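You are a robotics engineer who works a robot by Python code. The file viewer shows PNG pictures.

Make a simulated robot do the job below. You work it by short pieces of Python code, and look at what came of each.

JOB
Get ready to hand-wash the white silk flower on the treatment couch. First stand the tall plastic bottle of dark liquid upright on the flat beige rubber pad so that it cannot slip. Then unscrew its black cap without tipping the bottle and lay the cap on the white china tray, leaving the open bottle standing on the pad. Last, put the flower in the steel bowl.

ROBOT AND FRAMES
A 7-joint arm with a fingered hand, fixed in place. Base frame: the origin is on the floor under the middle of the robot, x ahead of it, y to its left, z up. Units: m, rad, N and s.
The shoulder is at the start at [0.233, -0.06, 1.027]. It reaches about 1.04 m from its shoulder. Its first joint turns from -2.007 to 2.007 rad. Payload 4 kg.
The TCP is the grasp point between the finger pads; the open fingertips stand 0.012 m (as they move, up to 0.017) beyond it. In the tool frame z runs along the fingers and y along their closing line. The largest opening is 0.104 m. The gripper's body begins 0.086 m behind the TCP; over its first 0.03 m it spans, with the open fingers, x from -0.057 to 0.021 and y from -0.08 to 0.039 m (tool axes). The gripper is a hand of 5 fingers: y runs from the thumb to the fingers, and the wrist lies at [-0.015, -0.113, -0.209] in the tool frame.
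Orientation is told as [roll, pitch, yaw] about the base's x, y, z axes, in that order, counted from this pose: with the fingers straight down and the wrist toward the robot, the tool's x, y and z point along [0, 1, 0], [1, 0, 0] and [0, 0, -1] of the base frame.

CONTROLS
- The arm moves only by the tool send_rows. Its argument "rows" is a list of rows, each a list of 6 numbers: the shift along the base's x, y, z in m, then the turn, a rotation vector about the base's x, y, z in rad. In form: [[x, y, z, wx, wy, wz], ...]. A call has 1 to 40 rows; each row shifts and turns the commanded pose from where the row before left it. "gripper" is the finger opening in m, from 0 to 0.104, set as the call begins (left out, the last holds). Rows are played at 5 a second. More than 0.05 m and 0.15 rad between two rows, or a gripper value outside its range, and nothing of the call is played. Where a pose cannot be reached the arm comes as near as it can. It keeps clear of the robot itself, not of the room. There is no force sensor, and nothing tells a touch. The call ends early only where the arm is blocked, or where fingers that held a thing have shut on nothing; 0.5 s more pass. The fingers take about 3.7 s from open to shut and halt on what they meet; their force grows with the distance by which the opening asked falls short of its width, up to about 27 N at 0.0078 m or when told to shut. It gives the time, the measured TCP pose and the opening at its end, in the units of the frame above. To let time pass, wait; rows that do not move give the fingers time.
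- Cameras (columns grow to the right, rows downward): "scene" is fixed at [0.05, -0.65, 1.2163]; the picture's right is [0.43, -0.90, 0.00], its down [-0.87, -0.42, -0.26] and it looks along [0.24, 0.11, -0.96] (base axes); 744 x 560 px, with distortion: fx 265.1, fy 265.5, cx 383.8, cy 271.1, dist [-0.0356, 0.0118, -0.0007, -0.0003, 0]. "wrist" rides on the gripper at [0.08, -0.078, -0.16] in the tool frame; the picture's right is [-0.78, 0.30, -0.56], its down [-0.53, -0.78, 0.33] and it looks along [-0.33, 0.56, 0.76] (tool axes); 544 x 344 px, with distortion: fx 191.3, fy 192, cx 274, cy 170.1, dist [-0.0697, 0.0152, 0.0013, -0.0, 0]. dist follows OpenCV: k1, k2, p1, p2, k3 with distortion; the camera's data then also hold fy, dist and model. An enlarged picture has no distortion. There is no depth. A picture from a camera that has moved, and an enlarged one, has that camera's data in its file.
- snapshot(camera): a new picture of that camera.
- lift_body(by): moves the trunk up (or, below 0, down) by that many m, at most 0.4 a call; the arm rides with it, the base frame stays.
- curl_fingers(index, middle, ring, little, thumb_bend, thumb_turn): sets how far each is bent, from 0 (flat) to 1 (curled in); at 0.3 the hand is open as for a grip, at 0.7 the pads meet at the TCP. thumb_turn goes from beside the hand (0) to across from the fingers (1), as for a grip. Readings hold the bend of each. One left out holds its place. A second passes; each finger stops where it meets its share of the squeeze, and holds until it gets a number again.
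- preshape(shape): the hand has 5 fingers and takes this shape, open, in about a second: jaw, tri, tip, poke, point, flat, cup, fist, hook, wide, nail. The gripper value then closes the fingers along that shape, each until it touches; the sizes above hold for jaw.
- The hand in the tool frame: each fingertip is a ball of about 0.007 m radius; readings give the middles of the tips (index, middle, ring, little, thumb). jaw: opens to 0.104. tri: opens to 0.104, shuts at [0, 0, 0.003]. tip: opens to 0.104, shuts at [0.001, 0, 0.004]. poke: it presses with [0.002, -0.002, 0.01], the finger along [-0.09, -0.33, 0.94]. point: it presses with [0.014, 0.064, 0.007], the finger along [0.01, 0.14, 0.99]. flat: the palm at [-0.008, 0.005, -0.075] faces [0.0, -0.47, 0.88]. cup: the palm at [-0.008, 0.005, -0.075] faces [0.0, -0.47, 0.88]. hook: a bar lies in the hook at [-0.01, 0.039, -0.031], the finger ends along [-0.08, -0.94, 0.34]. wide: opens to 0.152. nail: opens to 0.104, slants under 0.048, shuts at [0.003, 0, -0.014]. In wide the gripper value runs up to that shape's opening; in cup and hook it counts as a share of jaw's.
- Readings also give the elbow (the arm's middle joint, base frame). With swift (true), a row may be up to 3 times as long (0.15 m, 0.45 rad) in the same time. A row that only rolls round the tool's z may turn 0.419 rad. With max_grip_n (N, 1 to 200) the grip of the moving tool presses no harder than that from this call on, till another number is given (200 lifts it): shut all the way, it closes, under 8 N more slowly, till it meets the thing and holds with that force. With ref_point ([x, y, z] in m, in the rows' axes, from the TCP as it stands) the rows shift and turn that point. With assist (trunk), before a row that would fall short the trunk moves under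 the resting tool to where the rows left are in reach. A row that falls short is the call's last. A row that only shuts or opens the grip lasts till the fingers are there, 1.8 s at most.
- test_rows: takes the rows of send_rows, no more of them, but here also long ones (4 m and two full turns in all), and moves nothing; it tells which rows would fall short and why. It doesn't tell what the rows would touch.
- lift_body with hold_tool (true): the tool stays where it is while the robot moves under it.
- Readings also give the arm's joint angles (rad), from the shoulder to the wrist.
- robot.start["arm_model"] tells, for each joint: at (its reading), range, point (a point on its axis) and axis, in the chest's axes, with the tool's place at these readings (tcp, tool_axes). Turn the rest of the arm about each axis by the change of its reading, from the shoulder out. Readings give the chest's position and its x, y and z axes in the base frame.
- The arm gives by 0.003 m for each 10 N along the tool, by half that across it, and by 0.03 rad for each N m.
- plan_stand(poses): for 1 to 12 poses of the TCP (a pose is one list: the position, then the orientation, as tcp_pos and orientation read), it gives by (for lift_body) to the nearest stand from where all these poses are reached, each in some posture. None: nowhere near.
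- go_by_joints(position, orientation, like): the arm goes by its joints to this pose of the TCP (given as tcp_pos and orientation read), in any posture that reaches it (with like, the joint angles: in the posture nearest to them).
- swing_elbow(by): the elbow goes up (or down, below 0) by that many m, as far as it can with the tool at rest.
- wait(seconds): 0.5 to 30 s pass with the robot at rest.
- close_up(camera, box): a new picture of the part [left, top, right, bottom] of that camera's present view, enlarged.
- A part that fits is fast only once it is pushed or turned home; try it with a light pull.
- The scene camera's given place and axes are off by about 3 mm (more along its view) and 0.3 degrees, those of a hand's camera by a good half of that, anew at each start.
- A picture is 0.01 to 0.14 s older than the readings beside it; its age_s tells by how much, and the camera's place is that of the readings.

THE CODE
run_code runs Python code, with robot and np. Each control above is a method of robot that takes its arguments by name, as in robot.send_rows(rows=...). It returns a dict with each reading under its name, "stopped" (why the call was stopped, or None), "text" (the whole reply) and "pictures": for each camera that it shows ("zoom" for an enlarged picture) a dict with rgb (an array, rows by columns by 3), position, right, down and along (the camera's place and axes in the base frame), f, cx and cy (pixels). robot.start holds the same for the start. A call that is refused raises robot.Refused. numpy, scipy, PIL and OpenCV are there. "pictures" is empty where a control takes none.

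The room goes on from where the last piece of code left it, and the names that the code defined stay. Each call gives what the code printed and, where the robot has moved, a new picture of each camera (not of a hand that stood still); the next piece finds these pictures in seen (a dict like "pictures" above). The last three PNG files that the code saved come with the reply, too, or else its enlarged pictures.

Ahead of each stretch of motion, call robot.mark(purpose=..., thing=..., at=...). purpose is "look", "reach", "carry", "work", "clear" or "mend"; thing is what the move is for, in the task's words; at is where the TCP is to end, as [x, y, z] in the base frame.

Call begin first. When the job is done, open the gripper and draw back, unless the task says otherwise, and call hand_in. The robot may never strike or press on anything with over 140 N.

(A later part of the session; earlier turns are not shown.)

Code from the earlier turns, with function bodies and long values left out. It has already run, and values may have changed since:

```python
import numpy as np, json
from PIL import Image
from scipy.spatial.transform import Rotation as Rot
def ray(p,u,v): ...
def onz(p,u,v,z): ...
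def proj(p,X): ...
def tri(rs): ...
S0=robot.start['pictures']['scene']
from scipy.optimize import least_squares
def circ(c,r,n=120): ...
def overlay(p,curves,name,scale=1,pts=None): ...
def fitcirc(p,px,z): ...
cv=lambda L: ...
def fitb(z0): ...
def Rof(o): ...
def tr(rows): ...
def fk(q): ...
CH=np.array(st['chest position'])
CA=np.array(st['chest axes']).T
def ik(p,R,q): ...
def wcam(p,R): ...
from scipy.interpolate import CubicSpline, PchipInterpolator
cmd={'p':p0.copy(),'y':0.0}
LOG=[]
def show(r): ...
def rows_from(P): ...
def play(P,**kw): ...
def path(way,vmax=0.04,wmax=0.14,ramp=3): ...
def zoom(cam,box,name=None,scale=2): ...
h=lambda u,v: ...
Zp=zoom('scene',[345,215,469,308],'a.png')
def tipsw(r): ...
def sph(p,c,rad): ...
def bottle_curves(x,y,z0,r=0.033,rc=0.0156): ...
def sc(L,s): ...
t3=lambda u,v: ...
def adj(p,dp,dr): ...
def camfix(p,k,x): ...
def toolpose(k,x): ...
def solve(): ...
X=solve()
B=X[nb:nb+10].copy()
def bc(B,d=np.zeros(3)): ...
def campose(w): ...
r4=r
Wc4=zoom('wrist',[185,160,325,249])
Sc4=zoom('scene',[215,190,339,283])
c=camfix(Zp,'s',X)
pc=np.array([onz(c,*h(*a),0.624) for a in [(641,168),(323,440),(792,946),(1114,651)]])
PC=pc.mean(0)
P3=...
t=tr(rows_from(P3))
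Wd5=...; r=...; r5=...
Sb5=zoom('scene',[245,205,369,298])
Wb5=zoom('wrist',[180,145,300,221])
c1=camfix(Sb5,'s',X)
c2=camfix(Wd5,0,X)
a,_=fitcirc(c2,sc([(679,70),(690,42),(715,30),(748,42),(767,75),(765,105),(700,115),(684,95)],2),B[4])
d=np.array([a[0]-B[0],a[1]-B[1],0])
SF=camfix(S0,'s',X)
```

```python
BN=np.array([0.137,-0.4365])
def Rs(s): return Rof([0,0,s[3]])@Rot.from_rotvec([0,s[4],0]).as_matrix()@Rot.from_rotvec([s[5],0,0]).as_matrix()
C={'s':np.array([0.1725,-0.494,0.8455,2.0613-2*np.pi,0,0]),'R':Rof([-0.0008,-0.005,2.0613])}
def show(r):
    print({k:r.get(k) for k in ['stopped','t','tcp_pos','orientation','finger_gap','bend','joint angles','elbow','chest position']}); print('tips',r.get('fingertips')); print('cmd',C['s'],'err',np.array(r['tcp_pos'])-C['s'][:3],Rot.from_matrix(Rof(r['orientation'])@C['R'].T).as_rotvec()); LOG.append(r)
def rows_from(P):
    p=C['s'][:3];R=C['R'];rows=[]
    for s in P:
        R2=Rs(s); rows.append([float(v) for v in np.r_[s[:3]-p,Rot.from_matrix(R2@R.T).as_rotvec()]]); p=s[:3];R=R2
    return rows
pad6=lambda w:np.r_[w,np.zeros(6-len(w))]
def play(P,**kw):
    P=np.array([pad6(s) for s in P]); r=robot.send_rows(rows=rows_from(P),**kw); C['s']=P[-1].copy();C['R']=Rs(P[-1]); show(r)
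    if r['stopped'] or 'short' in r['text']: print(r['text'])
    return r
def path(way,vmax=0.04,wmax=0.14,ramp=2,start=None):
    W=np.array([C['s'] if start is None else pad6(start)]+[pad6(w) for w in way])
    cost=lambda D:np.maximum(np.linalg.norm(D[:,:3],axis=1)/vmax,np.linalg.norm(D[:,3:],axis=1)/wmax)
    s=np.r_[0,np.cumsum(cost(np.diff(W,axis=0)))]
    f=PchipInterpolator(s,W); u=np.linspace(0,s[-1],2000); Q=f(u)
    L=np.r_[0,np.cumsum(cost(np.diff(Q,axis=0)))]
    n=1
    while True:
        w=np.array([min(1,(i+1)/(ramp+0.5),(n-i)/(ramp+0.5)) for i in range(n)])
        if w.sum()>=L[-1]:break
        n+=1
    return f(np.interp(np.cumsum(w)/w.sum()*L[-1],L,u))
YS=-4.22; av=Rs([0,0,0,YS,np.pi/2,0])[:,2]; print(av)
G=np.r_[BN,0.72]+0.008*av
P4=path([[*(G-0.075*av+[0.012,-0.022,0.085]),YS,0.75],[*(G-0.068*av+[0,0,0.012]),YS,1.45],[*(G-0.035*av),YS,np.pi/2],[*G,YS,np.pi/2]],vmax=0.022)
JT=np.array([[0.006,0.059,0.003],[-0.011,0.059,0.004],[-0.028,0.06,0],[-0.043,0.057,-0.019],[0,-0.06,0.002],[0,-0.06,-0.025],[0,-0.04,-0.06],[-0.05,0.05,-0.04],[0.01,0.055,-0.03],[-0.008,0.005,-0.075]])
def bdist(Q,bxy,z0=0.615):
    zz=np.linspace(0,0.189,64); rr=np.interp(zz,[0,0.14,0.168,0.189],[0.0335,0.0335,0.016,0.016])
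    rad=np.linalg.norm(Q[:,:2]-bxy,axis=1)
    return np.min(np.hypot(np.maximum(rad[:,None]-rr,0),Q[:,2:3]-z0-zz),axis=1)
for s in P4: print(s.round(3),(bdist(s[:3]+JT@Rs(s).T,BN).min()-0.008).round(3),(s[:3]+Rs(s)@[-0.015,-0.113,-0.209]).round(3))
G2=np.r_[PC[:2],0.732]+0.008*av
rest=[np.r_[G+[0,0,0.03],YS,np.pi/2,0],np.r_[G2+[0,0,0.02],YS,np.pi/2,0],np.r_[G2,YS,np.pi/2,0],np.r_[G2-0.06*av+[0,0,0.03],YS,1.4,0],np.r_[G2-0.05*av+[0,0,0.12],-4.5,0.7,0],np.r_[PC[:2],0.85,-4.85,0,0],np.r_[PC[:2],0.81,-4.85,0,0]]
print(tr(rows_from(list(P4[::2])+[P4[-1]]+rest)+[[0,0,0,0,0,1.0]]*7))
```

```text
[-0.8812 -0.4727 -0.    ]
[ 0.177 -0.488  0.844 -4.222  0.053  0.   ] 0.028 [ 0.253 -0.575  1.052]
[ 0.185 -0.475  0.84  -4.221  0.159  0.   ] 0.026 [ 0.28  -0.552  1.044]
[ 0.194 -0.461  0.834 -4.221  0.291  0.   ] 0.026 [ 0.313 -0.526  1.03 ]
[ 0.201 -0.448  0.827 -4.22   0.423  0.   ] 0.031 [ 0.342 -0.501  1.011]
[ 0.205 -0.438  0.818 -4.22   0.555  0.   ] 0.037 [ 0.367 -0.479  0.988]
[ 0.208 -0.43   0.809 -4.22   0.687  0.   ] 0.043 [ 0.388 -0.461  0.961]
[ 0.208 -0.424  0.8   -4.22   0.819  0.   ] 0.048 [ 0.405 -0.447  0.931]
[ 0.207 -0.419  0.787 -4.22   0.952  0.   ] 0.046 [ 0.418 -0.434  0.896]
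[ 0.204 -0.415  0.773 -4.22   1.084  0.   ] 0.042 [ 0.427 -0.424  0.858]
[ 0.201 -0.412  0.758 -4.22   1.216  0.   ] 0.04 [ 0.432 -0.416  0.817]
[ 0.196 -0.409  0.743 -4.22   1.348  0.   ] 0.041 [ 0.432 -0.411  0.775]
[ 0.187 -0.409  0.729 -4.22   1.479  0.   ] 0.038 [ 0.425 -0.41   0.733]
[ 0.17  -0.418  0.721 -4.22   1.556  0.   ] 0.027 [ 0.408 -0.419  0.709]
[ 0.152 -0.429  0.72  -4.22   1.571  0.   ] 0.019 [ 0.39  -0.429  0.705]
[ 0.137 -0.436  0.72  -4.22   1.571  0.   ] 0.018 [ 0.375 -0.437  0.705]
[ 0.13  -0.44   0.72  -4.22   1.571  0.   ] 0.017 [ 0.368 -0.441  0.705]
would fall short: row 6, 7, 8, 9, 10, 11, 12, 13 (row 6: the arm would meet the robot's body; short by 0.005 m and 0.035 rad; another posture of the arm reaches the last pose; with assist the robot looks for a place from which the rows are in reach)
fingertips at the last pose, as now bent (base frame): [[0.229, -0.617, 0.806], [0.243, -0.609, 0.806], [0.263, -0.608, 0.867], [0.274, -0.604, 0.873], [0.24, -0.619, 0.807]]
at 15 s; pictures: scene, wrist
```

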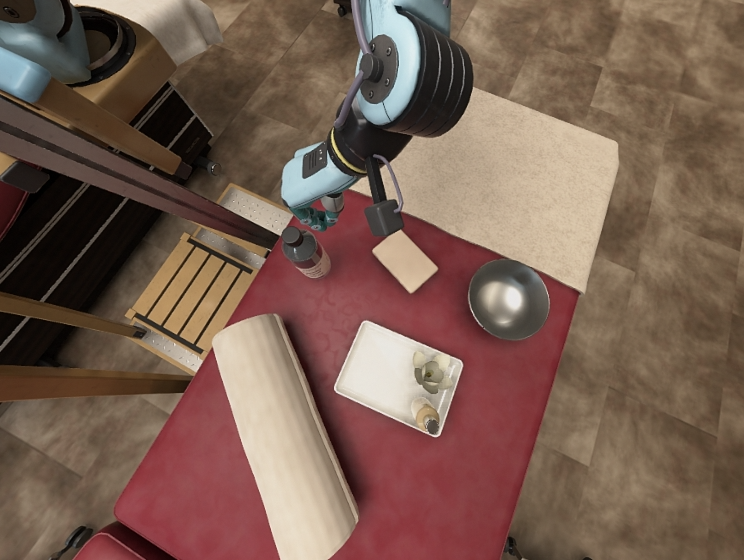

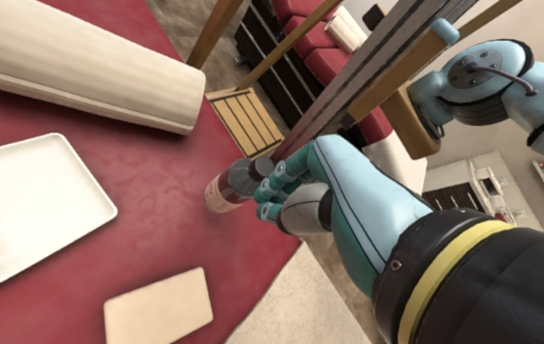

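```python
def sideplan(YS,th=np.pi/2,YP=None):
    YP=YS if YP is None else YP
    av=Rs([0,0,0,YS,np.pi/2,0])[:,2]; G=np.r_[BN,0.72]+0.008*av
    P=path([[*(G-0.075*av+[0.025,-0.022,0.105]),YS*0.7-4.22*0.3,0.7],[*(G-0.068*av+[0,0,0.012]),YS,th-0.1],[*(G-0.035*av),YS,th],[*G,YS,th]],vmax=0.025)
    a2=Rs([0,0,0,YP,np.pi/2,0])[:,2]; G2=np.r_[PC[:2],0.732]+0.008*a2
    rest=[np.r_[G+[0,0,0.03],YS,th,0],np.r_[G2+[0,0,0.02],YP,th,0],np.r_[G2,YP,th,0],np.r_[G2-0.06*a2+[0,0,0.03],YP,th-0.15,0],np.r_[G2-0.05*a2+[0,0,0.12],(YP-4.85)/2,0.7,0],np.r_[PC[:2],0.85,-4.85,0,0],np.r_[PC[:2],0.81,-4.85,0,0]]
    return P,rest
for th in [np.pi/2,1.4,1.25]:
  for ys in [-4.6,-4.2,-3.9,-3.6,-3.3,-3.0]:
    P,rest=sideplan(ys,th); PP=list(P[::2])+[P[-1]]
    q=np.array(r5['joint angles'])
    for s in P:q=ik(s[:3],Rs(s),q)
    print(round(th,2),ys,len(PP),q.round(2),tr(rows_from(PP+rest)+[[0,0,0,0,0,1.0]]*6).split('\n')[0][:170])
```

```text
1.57 -4.6 9 [ 0.34  2.17 -1.29  1.74  0.63  1.47  3.28] would fall short: row 6, 7, 8, 9, 10, 11, 12, 13, 14 (row 6: the arm would meet the robot's body; short by 0.007 m and 0.052 rad; another posture of the arm reaches the l
1.57 -4.2 9 [ 0.04  2.25 -1.17  1.96  0.75  1.12  3.18] would fall short: row 6, 7, 8, 9, 10, 11, 12, 13, 14 (row 6: the arm would meet the robot's body; short by 0.022 m and 0.14 rad; another posture of the arm reaches the la
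1.57 -3.9 9 [-0.19  2.3  -1.03  2.12  0.9   0.85  3.11] would fall short: row 7, 8, 9, 10, 11, 12, 13 (row 7: the arm would meet the robot's body; short by 0.039 m and 0.227 rad; another posture of the arm reaches the last pos
1.57 -3.6 10 [-0.4   2.34 -0.84  2.26  1.11  0.55  3.01] would fall short: row 5, 6, 7, 8, 9, 10, 11, 12, 13, 14 (row 5: joint 4 at its end (1 is at the shoulder); short by 0.009 m and 0.105 rad; another posture of the arm reac
1.57 -3.3 10 [ 0.45  1.75 -0.49  2.36  1.43 -0.94  2.5 ] would fall short: row 4, 5, 6, 7, 8, 9, 10, 11, 12 (row 4: joint 4 at its end (1 is at the shoulder); short by 0.004 m and 0.035 rad; another posture of the arm reaches t
1.57 -3.0 11 [ 0.88  1.74 -0.36  2.42  1.11 -1.66  2.63] would fall short: row 4, 5, 6, 7, 8, 9, 10, 11, 12, 13 (row 4: joint 4 at its end (1 is at the shoulder); short by 0.005 m and 0.052 rad; another posture of the arm reach
1.4 -4.6 9 [ 0.36  2.07 -1.28  1.81  0.67  1.39  3.15] would fall short: row 6, 7, 8, 9, 10, 11, 12, 13, 14 (row 6: the arm would meet the robot's body; short by 0.012 m and 0.052 rad; another posture of the arm reaches the l
1.4 -4.2 8 [ 0.09  2.13 -1.17  2.03  0.8   1.03  3.02] would fall short: row 6, 7, 8, 9, 10, 11, 12 (row 6: the arm would meet the robot's body; short by 0.012 m and 0.052 rad; another posture of the arm reaches the last pose
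1.4 -3.9 9 [-0.09  2.16 -1.05  2.19  0.96  0.72  2.91] would fall short: row 7, 8, 9, 11, 12 (row 7: the arm would meet the robot's body; short by 0.032 m and 0.087 rad; another posture of the arm reaches the last pose; with 
1.4 -3.6 9 [-0.19  2.14 -0.88  2.34  1.23  0.34  2.69] would fall short: row 5, 6, 7, 8, 9, 11, 12 (row 5: joint 4 at its end (1 is at the shoulder); short by 0.025 m and 0.192 rad; another posture of the arm reaches the last
1.4 -3.3 10 [ 0.53  1.64 -0.49  2.45  1.22 -0.96  2.48] would fall short: row 4, 5, 6, 7, 8, 9, 10, 11, 12 (row 4: joint 4 at its end (1 is at the shoulder); short by 0.003 m and 0.035 rad; another posture of the arm reaches t
1.4 -3.0 10 [ 0.9   1.66 -0.38  2.51  0.95 -1.63  2.53] would fall short: row 4, 5, 6, 7, 8, 9, 10, 11, 12 (row 4: joint 4 at its end (1 is at the shoulder); short by 0.005 m and 0.052 rad; another posture of the arm reaches t
1.25 -4.6 9 [ 0.38  1.98 -1.27  1.86  0.71  1.33  3.04] would fall short: row 7, 8, 9, 11, 12, 13 (row 7: the arm would meet the robot's body; short by 0.01 m and 0.017 rad; another posture of the arm reaches the last pose; wi
1.25 -4.2 8 [ 0.14  2.02 -1.18  2.08  0.84  0.96  2.87] would fall short: row 11 (row 11: the arm would meet the robot's body; short by 0.01 m and 0.0 rad; another posture of the arm reaches the last pose; with assist the robo
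1.25 -3.9 8 [ 0.    2.02 -1.06  2.24  1.    0.62  2.71] every row is in reach
1.25 -3.6 9 [ 0.05  1.87 -0.86  2.39  1.37  0.07  2.32] would fall short: row 5, 6 (row 5: joint 4 at its end (1 is at the shoulder); short by 0.026 m and 0.14 rad; another posture of the arm reaches the last pose; with assist
1.25 -3.3 9 [ 0.6   1.54 -0.49  2.51  1.06 -0.96  2.41] would fall short: row 4, 5, 6, 7, 8, 9, 10, 11 (row 4: joint 4 at its end (1 is at the shoulder); short by 0.005 m and 0.052 rad; another posture of the arm reaches the l
1.25 -3.0 10 [ 0.93  1.58 -0.41  2.57  0.8  -1.57  2.41] would fall short: row 4, 5, 6, 7, 8, 9, 10, 11, 12 (row 4: joint 4 at its end (1 is at the shoulder); short by 0.006 m and 0.07 rad; another posture of the arm reaches th
at 15 s; pictures: scene, wrist
```

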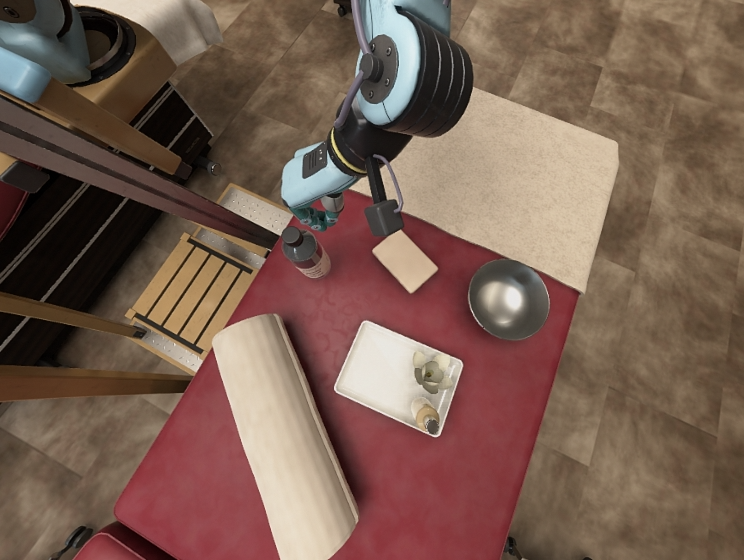

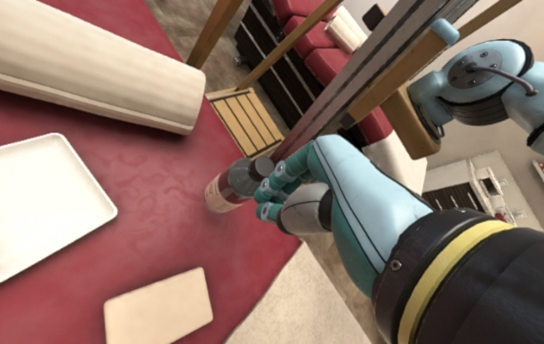

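```python
def ikq(p,R,q,q3):
    def res(x):
        P,Rr,_=fk(x); return np.r_[CA.T@(p-CH)-P,0.3*Rot.from_matrix(CA.T@R@Rr.T).as_rotvec(),0.1*(x[2]-q3)]
    s=least_squares(res,q); return s.x,np.abs(s.fun).max()
for q3 in [-1.27,-1.0,-0.7,-0.4,-0.1]:
    q0,e=ikq(C['s'][:3],C['R'],np.array(r5['joint angles']),q3); print('now',q0.round(2),(fk(q0)[2][3]+CH).round(3))
    for ys,th in [(-4.2,1.57),(-3.9,1.57),(-3.9,1.45)]:
        P,rest=sideplan(ys,th); q=q0.copy(); m=[]
        for s in P:q=ik(s[:3],Rs(s),q);m.append(q)
        qa=q.copy()
        for s in path(rest[:3],start=P[-1]):q=ik(s[:3],Rs(s),q);m.append(q)
        qb=q.copy()
        for s in path(rest[3:],start=rest[2]):q=ik(s[:3],Rs(s),q);m.append(q)
        print('   ',ys,th,qa.round(2),qb.round(2),q.round(2),'max',np.abs(m).max(0).round(2))
```

```text
now [ 0.73  1.15 -1.27  1.91  0.58  1.34  1.93] [ 0.499 -0.349  1.19 ]
    -4.2 1.57 [ 0.04  2.25 -1.17  1.96  0.75  1.12  3.18] [ 0.46  2.16 -1.56  1.33  0.55  1.45  3.28] [ 0.97  1.35 -1.24  1.37  0.94  1.86  2.59] max [0.97 2.25 1.57 2.22 0.94 1.9  3.28]
    -3.9 1.57 [-0.19  2.3  -1.03  2.12  0.9   0.85  3.11] [ 0.26  2.28 -1.54  1.58  0.7   1.12  3.16] [ 0.96  1.37 -1.27  1.37  0.97  1.88  2.58] max [0.96 2.3  1.55 2.39 0.97 1.92 3.16]
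    -3.9 1.45 [-0.12  2.2  -1.04  2.17  0.94  0.76  2.97] [ 0.25  2.19 -1.5   1.63  0.72  1.07  3.05] [ 0.96  1.36 -1.26  1.37  0.96  1.87  2.58] max [0.96 2.2  1.51 2.4  0.96 1.91 3.05]
now [ 0.85  0.92 -1.    1.91  0.34  1.22  2.19] [ 0.439 -0.345  1.266]
    -4.2 1.57 [ 0.16  2.04 -1.05  1.96  0.47  0.97  3.44] [ 0.48  2.   -1.34  1.33  0.31  1.37  3.45] [ 1.04  1.21 -1.01  1.37  0.77  1.73  2.71] max [1.04 2.04 1.35 2.22 0.77 1.77 3.45]
    -3.9 1.57 [-0.04  2.11 -0.97  2.12  0.6   0.68  3.37] [ 0.28  2.1  -1.36  1.58  0.43  1.02  3.35] [ 1.02  1.23 -1.04  1.37  0.8   1.74  2.69] max [1.02 2.11 1.36 2.39 0.8  1.79 3.4 ]
    -3.9 1.45 [ 0.02  2.01 -0.96  2.17  0.6   0.58  3.26] [ 0.29  2.01 -1.31  1.63  0.43  0.95  3.26] [ 1.03  1.22 -1.03  1.37  0.79  1.74  2.7 ] max [1.03 2.01 1.32 2.4  0.79 1.78 3.29]
now [ 1.04  0.76 -0.7   1.91  0.1   1.17  2.44] [ 0.371 -0.344  1.312]
    -4.2 1.57 [ 0.31  1.83 -0.91  1.96  0.12  0.88  3.77] [ 0.55  1.81 -1.09  1.33  0.01  1.33  3.67] [ 1.16  1.07 -0.72  1.37  0.57  1.61  2.86] max [1.16 1.83 1.1  2.22 0.57 1.66 3.78]
    -3.9 1.57 [ 0.11  1.93 -0.88  2.12  0.16  0.58  3.77] [ 0.36  1.88 -1.14  1.58  0.04  0.96  3.65] [ 1.15  1.08 -0.74  1.37  0.58  1.61  2.85] max [1.15 1.93 1.15 2.39 0.58 1.66 3.79]
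    -3.9 1.45 [ 0.16  1.84 -0.87  2.17  0.14  0.49  3.69] [ 0.38  1.79 -1.1   1.62  0.02  0.89  3.57] [ 1.16  1.08 -0.73  1.37  0.57  1.61  2.86] max [1.16 1.84 1.11 2.4  0.57 1.66 3.71]
now [ 1.25  0.68 -0.4   1.91 -0.09  1.16  2.64] [ 0.31  -0.343  1.334]
    -4.2 1.57 [ 0.49  1.64 -0.73  1.96 -0.28  0.91  4.13] [ 0.67  1.64 -0.82  1.33 -0.32  1.37  3.91] [ 1.33  0.98 -0.4   1.37  0.35  1.52  3.03] max [1.33 1.64 0.82 2.22 0.35 1.58 4.15]
    -3.9 1.57 [ 0.29  1.75 -0.75  2.12 -0.38  0.61  4.27] [ 0.51  1.66 -0.87  1.58 -0.43  1.02  4.  ] [ 1.32  0.98 -0.41  1.37  0.36  1.52  3.03] max [1.32 1.75 0.88 2.39 0.52 1.58 4.28]
    -3.9 1.45 [ 0.32  1.68 -0.75  2.17 -0.42  0.53  4.21] [ 0.53  1.58 -0.83  1.62 -0.45  0.96  3.93] [ 1.33  0.98 -0.4   1.37  0.35  1.52  3.04] max [1.33 1.68 0.84 2.4  0.52 1.58 4.22]
now [ 1.48  0.64 -0.1   1.91 -0.25  1.19  2.81] [ 0.254 -0.344  1.343]
    -4.2 1.57 [ 0.7   1.48 -0.52  1.96 -0.63  1.04  4.46] [ 0.83  1.52 -0.54  1.33 -0.61  1.47  4.11] [ 1.5   0.95 -0.1   1.37  0.15  1.48  3.2 ] max [1.5  1.52 0.55 2.22 0.64 1.55 4.46]
    -3.9 1.57 [ 0.56  1.55 -0.54  2.12 -0.89  0.84  4.72] [ 0.71  1.48 -0.56  1.58 -0.82  1.19  4.28] [ 1.51  0.95 -0.09  1.37  0.15  1.48  3.2 ] max [1.51 1.55 0.58 2.39 0.91 1.54 4.73]
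    -3.9 1.45 [ 0.57  1.48 -0.54  2.17 -0.95  0.76  4.67] [ 0.74  1.41 -0.53  1.62 -0.84  1.14  4.21] [ 1.51  0.95 -0.08  1.37  0.14  1.48  3.2 ] max [1.51 1.48 0.57 2.4  0.96 1.54 4.68]
at 15 s; pictures: none, as the robot has not moved
```

```python
for th in [1.42,1.36,1.3]:
  for ys in [-4.0,-3.9,-3.8,-3.72]:
    P,rest=sideplan(ys,th,YP=-3.7)
    print(round(th,2),ys,len(P),tr(rows_from(list(P)+rest)+[[0,0,0,0,0,1.0]]*6).split('\n')[0][:170])
```

```text
1.42 -4.0 15 would fall short: row 12, 13, 14, 15, 16, 17, 18 (row 12: the arm would meet the robot's body; short by 0.022 m and 0.105 rad; another posture of the arm reaches the last
1.42 -3.9 15 would fall short: row 12, 13, 14, 15, 16, 17, 18 (row 12: the arm would meet the robot's body; short by 0.022 m and 0.105 rad; another posture of the arm reaches the last
1.42 -3.8 15 would fall short: row 12, 13, 14, 15, 17, 18 (row 12: the arm would meet the robot's body; short by 0.021 m and 0.105 rad; another posture of the arm reaches the last pos
1.42 -3.72 15 would fall short: row 12, 13, 14, 15, 17, 18 (row 12: the arm would meet the robot's body; short by 0.018 m and 0.087 rad; another posture of the arm reaches the last pos
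1.36 -4.0 15 would fall short: row 13, 14, 15, 18 (row 13: the arm would meet the robot's body; short by 0.012 m and 0.017 rad; another posture of the arm reaches the last pose; with 
1.36 -3.9 15 would fall short: row 18 (row 18: the arm would meet the robot's body; short by 0.009 m and 0.0 rad; another posture of the arm reaches the last pose; with assist the rob
1.36 -3.8 15 would fall short: row 18 (row 18: the arm would meet the robot's body; short by 0.009 m and 0.0 rad; another posture of the arm reaches the last pose; with assist the rob
1.36 -3.72 15 would fall short: row 18 (row 18: the arm would meet the robot's body; short by 0.009 m and 0.0 rad; another posture of the arm reaches the last pose; with assist the rob
1.3 -4.0 14 every row is in reach
1.3 -3.9 15 every row is in reach
1.3 -3.8 15 every row is in reach
1.3 -3.72 15 every row is in reach
at 15 s; pictures: scene, wrist
```

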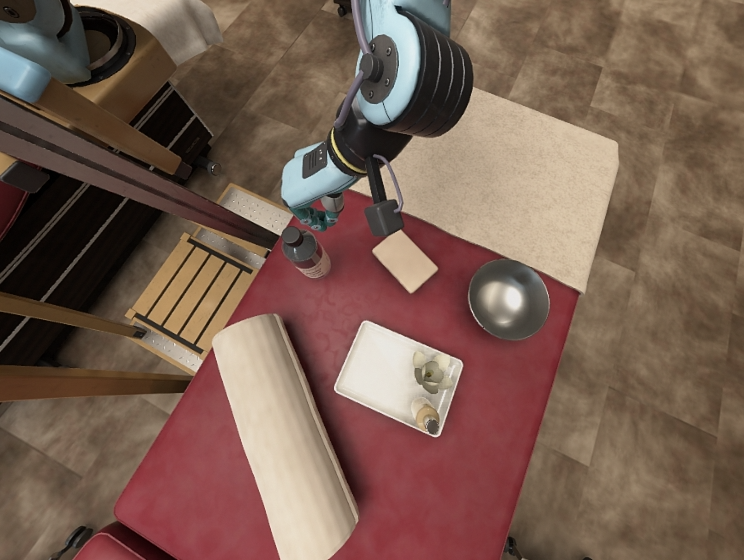

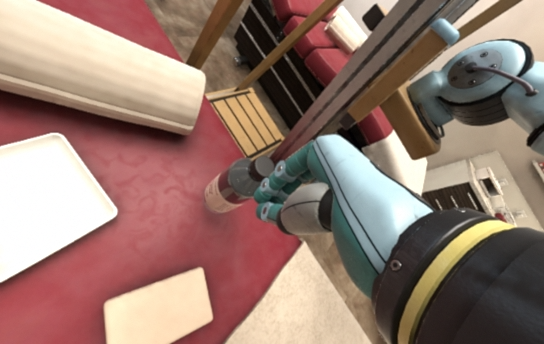

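```python
YS=-3.9;TH=1.27
P4,rest=sideplan(YS,TH,YP=-3.8)
print([(bdist(s[:3]+JT@Rs(s).T,BN).min()-0.008).round(3) for s in P4])
t=tr(rows_from(list(P4)+rest)); print(t)
if t.startswith('every') and min(bdist(s[:3]+JT@Rs(s).T,BN).min() for s in P4)>0.02:
    robot.mark(purpose='mend',thing='tall plastic bottle (grip anew, around its body)',at=[float(v) for v in P4[-1][:3]])
    r=robot.preshape(shape='jaw'); show(r)
    r=play(P4); r6=r
    Sb6=zoom('scene',[225,165,385,285]); overlay(camfix(Sb6,'s',X),bc(B,d),'a.png',2)
```

```text
[np.float64(0.029), np.float64(0.031), np.float64(0.034), np.float64(0.041), np.float64(0.048), np.float64(0.052), np.float64(0.052), np.float64(0.047), np.float64(0.039), np.float64(0.039), np.float64(0.032), np.float64(0.02), np.float64(0.018), np.float64(0.016)]
every row is in reach
fingertips at the last pose, as now bent (base frame): [[0.231, -0.61, 0.806], [0.247, -0.613, 0.806], [0.262, -0.627, 0.867], [0.273, -0.63, 0.873], [0.238, -0.619, 0.807]]
{'stopped': None, 't': 15.9, 'tcp_pos': [0.1725, -0.4938, 0.8453], 'orientation': [-0.003, -0.003, 2.063], 'finger_gap': 0.0967, 'bend': [0.32, 0.31, 0.38, 0.43, 0.33, 0.98], 'joint angles': [0.728, 1.148, -1.274, 1.916, 0.581, 1.335, 1.922], 'elbow': [0.5003, -0.3476, 1.1925], 'chest position': [0.2336, -0.0007, 1.0257]}
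tips [[0.0064, 0.0571, 0.0035], [-0.0111, 0.0577, 0.0042], [-0.0271, 0.049, 0.002], [-0.0424, 0.0456, -0.0141], [-0.0004, -0.0552, 0.0029]]
cmd [ 0.1725 -0.494   0.8455 -4.2219  0.      0.    ] err [ 0.      0.0002 -0.0002] [-0.0007 -0.0029  0.0017]
{'stopped': None, 't': 19.4, 'tcp_pos': [0.132, -0.4425, 0.7203], 'orientation': [1.269, -0.002, 2.381], 'finger_gap': 0.104, 'bend': [0.3, 0.3, 0.3, 0.32, 0.3, 0.97], 'joint angles': [0.017, 2.0, -1.04, 2.243, 0.941, 0.592, 2.779], 'elbow': [0.6086, -0.1008, 0.829], 'chest position': [0.2338, -0.0, 1.0256]}
tips [[0.0056, 0.0578, 0.003], [-0.011, 0.0592, 0.0043], [-0.027, 0.0604, -0.0001], [-0.0429, 0.0554, -0.0177], [0.0, -0.0592, 0.0017]]
cmd [ 0.1315 -0.4423  0.72   -3.9     1.27    0.    ] err [ 0.0005 -0.0002  0.0003] [ 0.0021  0.0008 -0.0022]
at 19 s; pictures: scene, wrist, a.png
```

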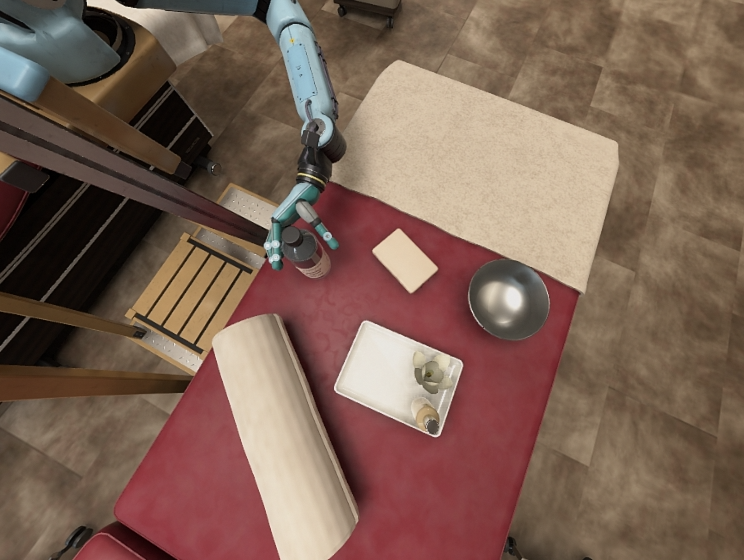

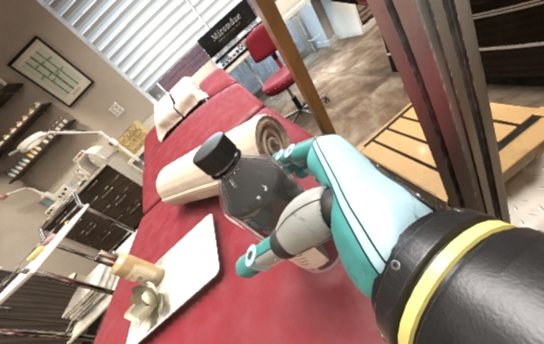

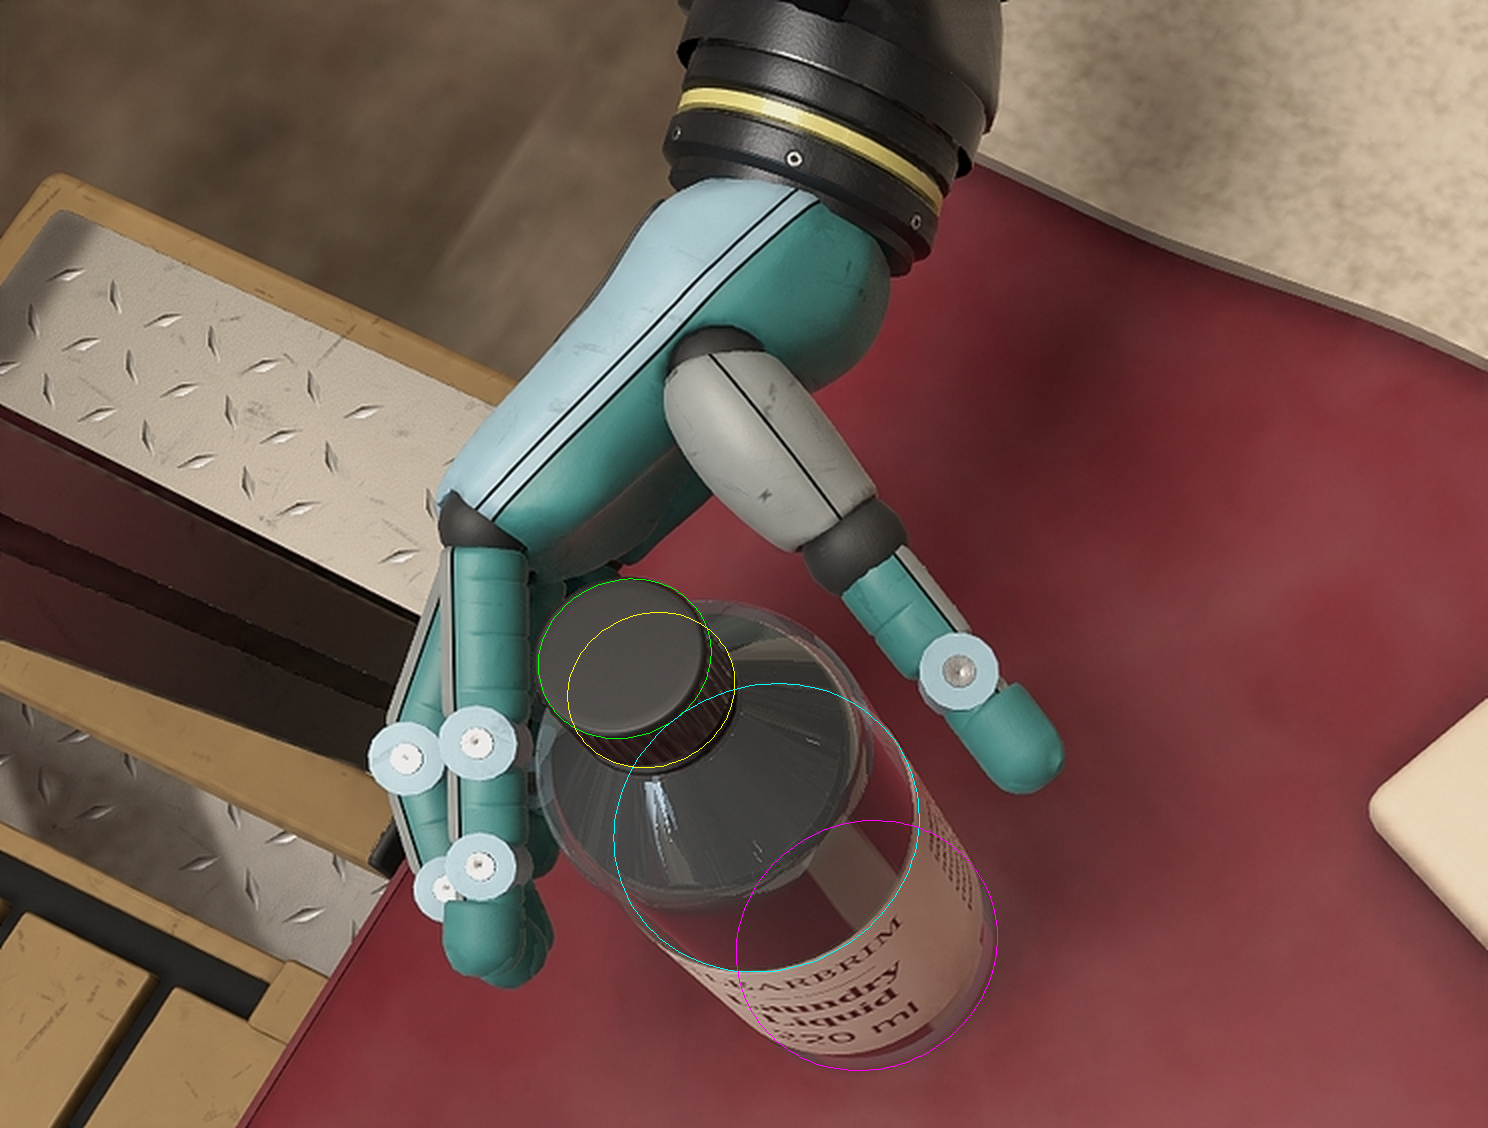

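```python
W6=seen['wrist']
Wc6=zoom('wrist',[150,120,390,290]); overlay(camfix(Wc6,0,X),bc(B,d),'b.png',3)
Wf6=zoom('wrist',[70,240,230,342],'c.png',3)
r=play([C['s']],gripper=0.0); r7=r
Wc7=zoom('wrist',[150,120,390,290])
Sb7=zoom('scene',[225,165,385,285]); overlay(camfix(Sb7,'s',X),bc(B,d),'a.png',2)
```

```text
{'stopped': None, 't': 22.2, 'tcp_pos': [0.1319, -0.4422, 0.7208], 'orientation': [1.269, -0.004, 2.381], 'finger_gap': 0.0686, 'bend': [0.5, 0.5, 0.49, 0.47, 0.39, 0.99], 'joint angles': [0.016, 2.002, -1.038, 2.243, 0.941, 0.592, 2.779], 'elbow': [0.6097, -0.1023, 0.8307], 'chest position': [0.2337, -0.0001, 1.0256]}
tips [[0.0063, 0.0332, 0.0033], [-0.0115, 0.0335, 0.0039], [-0.0278, 0.0357, 0.0003], [-0.0431, 0.0393, -0.0117], [0.0012, -0.0406, 0.0048]]
cmd [ 0.1315 -0.4423  0.72   -3.9     1.27    0.    ] err [0.0004 0.0001 0.0008] [ 0.0035  0.0022 -0.0022]
at 22 s; pictures: scene, wrist, b.png, c.png, a.png
```

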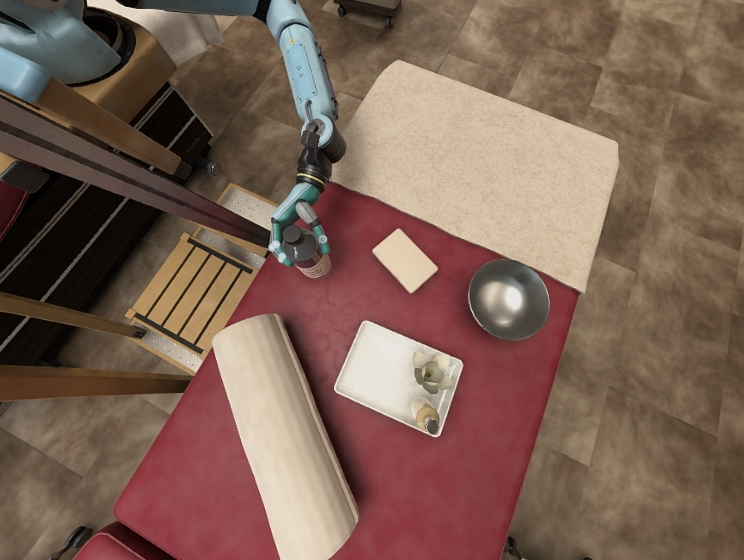

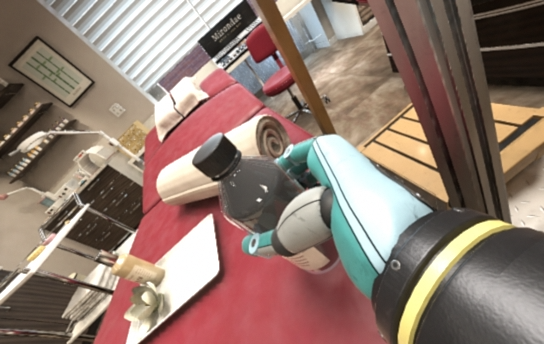

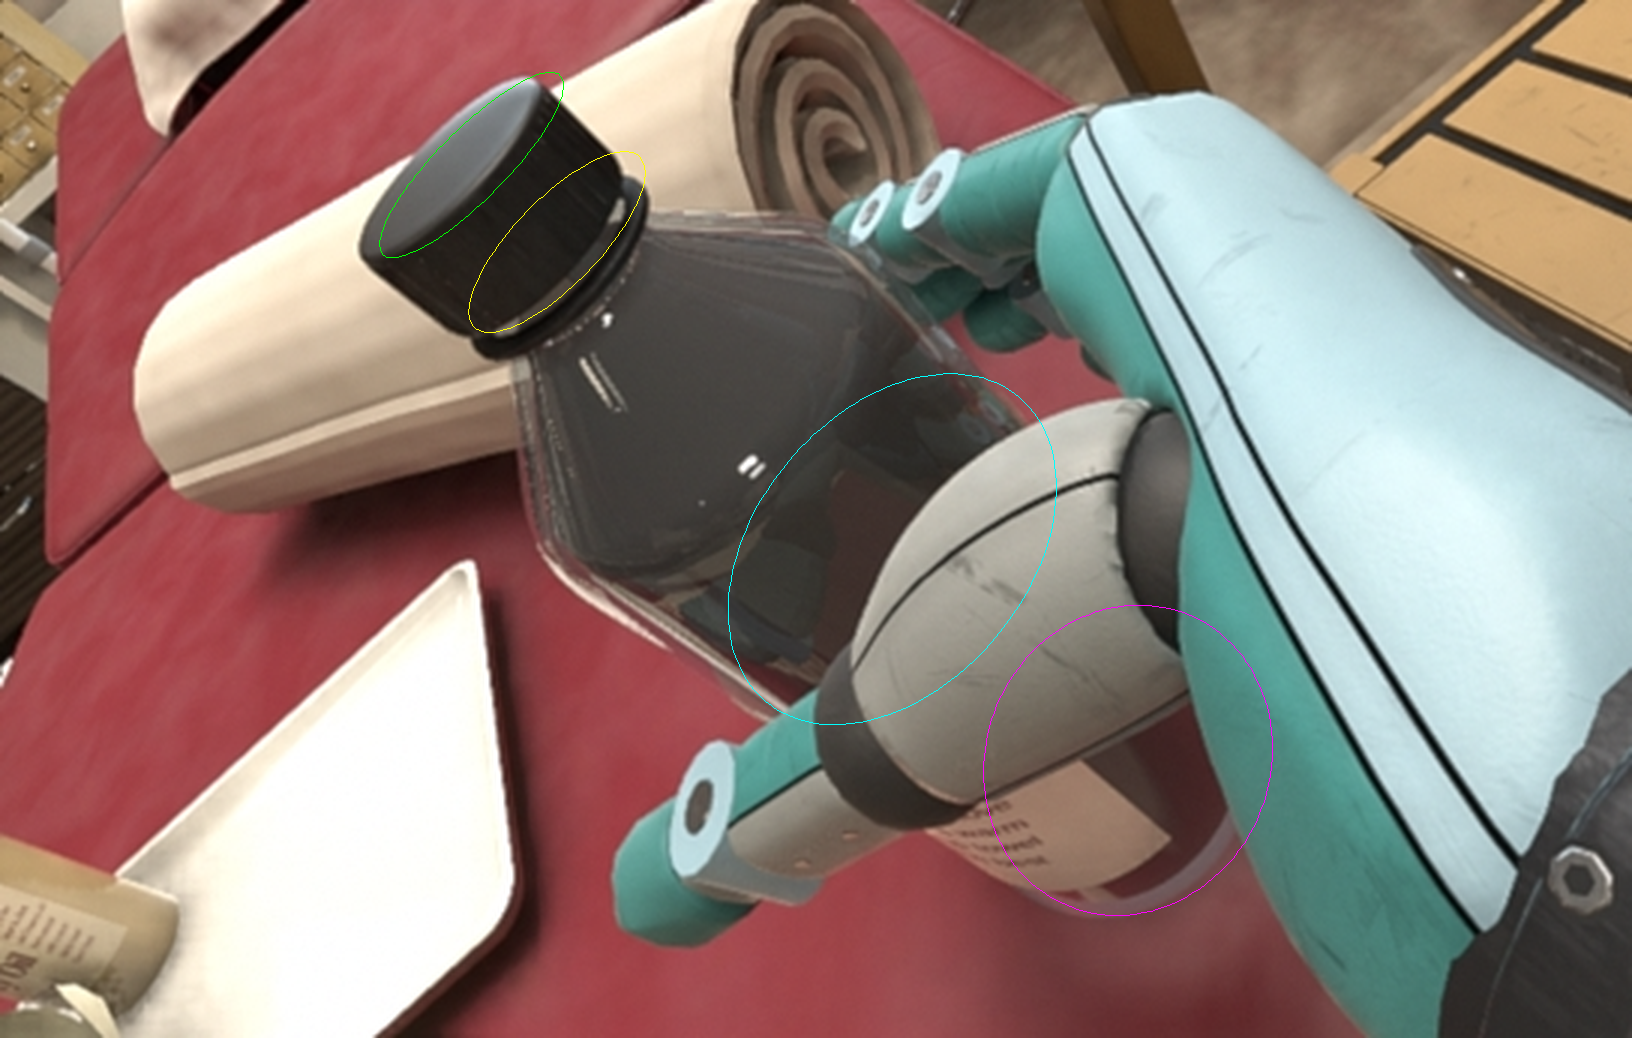

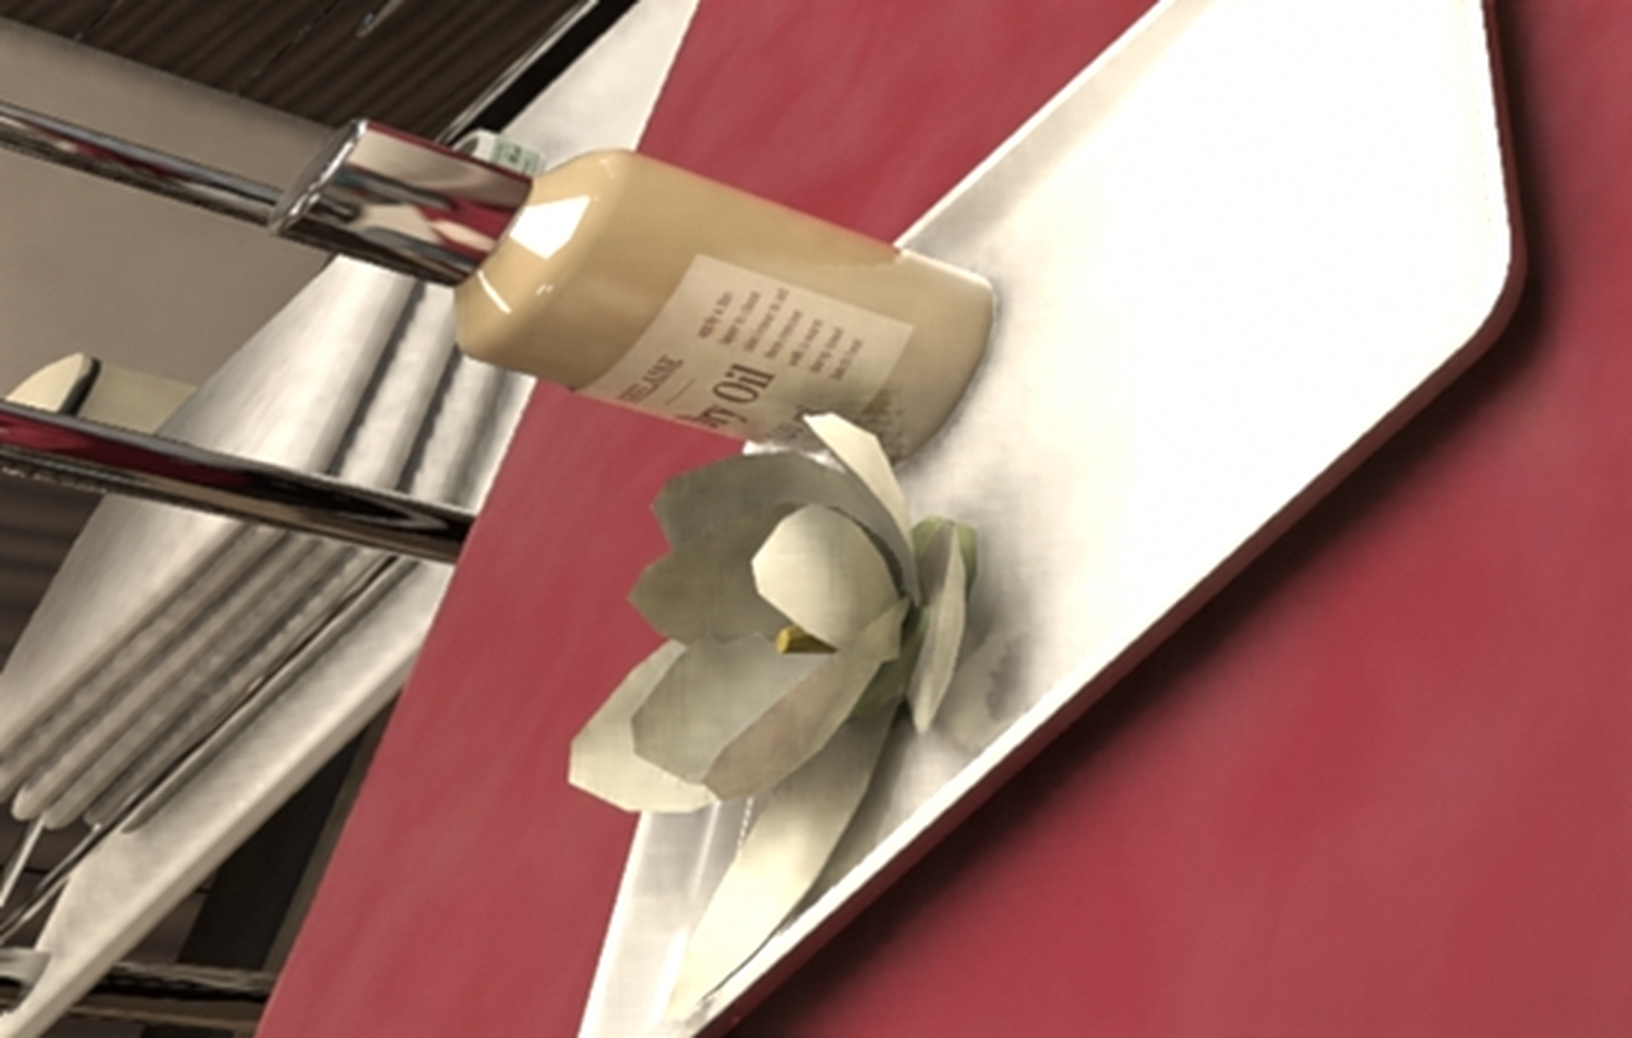

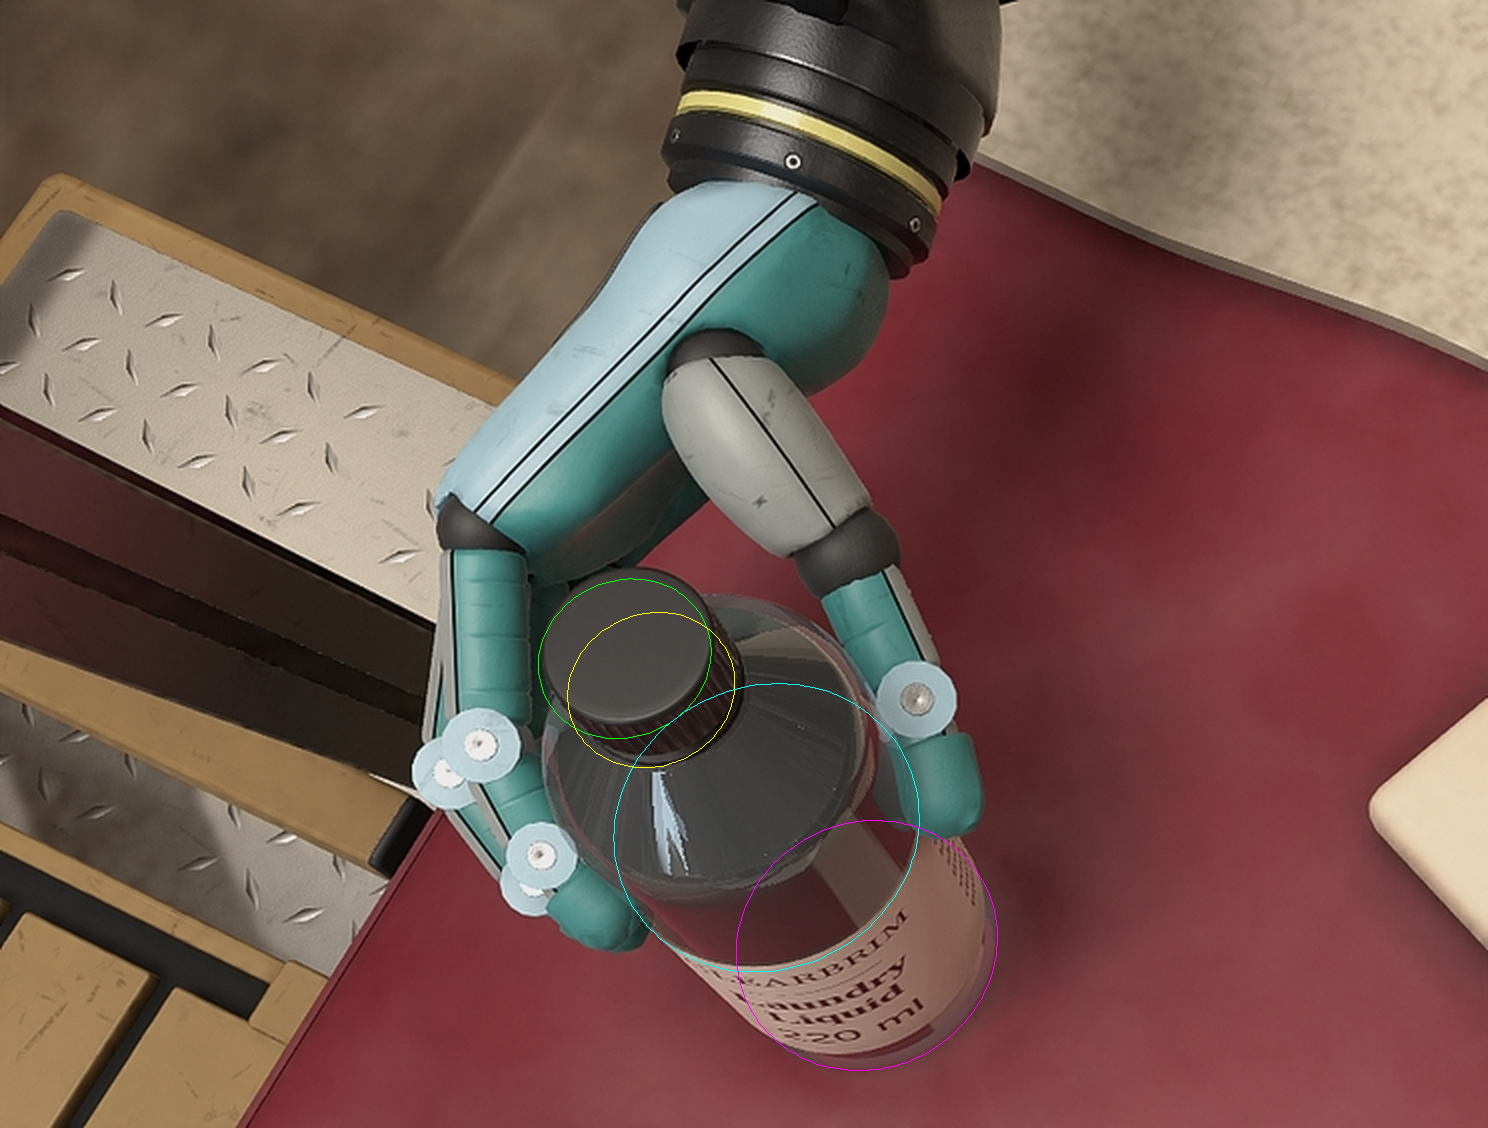

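```python
robot.mark(purpose='carry',thing='tall plastic bottle onto the beige rubber pad',at=[0.233,-0.623,0.732])
s=C['s'].copy(); s[2]+=0.014
r=play(path([s],vmax=0.006,ramp=1)); r8=r
Wc8=zoom('wrist',[150,120,390,290])
Sb8=zoom('scene',[225,165,385,285]); overlay(camfix(Sb8,'s',X),bc(B,d+[0,0,0.014]),'a.png',2)
im=np.concatenate([Wc7['rgb'],Wc8['rgb']],0); Image.fromarray(im).resize((1088,im.shape[0]*2),Image.LANCZOS).save('b.png')
```

```text
{'stopped': None, 't': 23.5, 'tcp_pos': [0.1306, -0.4415, 0.7334], 'orientation': [1.269, -0.002, 2.381], 'finger_gap': 0.0677, 'bend': [0.51, 0.5, 0.49, 0.47, 0.39, 1.0], 'joint angles': [0.0, 2.016, -1.073, 2.269, 0.99, 0.618, 2.707], 'elbow': [0.6069, -0.0966, 0.8277], 'chest position': [0.2348, -0.0009, 1.0256]}
tips [[0.0059, 0.0315, 0.0038], [-0.0109, 0.0322, 0.0045], [-0.0278, 0.0357, 0.0003], [-0.0439, 0.0391, -0.0121], [-0.0019, -0.04, 0.0036]]
cmd [ 0.1315 -0.4423  0.734  -3.9     1.27    0.    ] err [-0.0009  0.0008 -0.0006] [ 0.0021  0.0008 -0.0022]
at 23 s; pictures: scene, wrist, a.png, b.png
```

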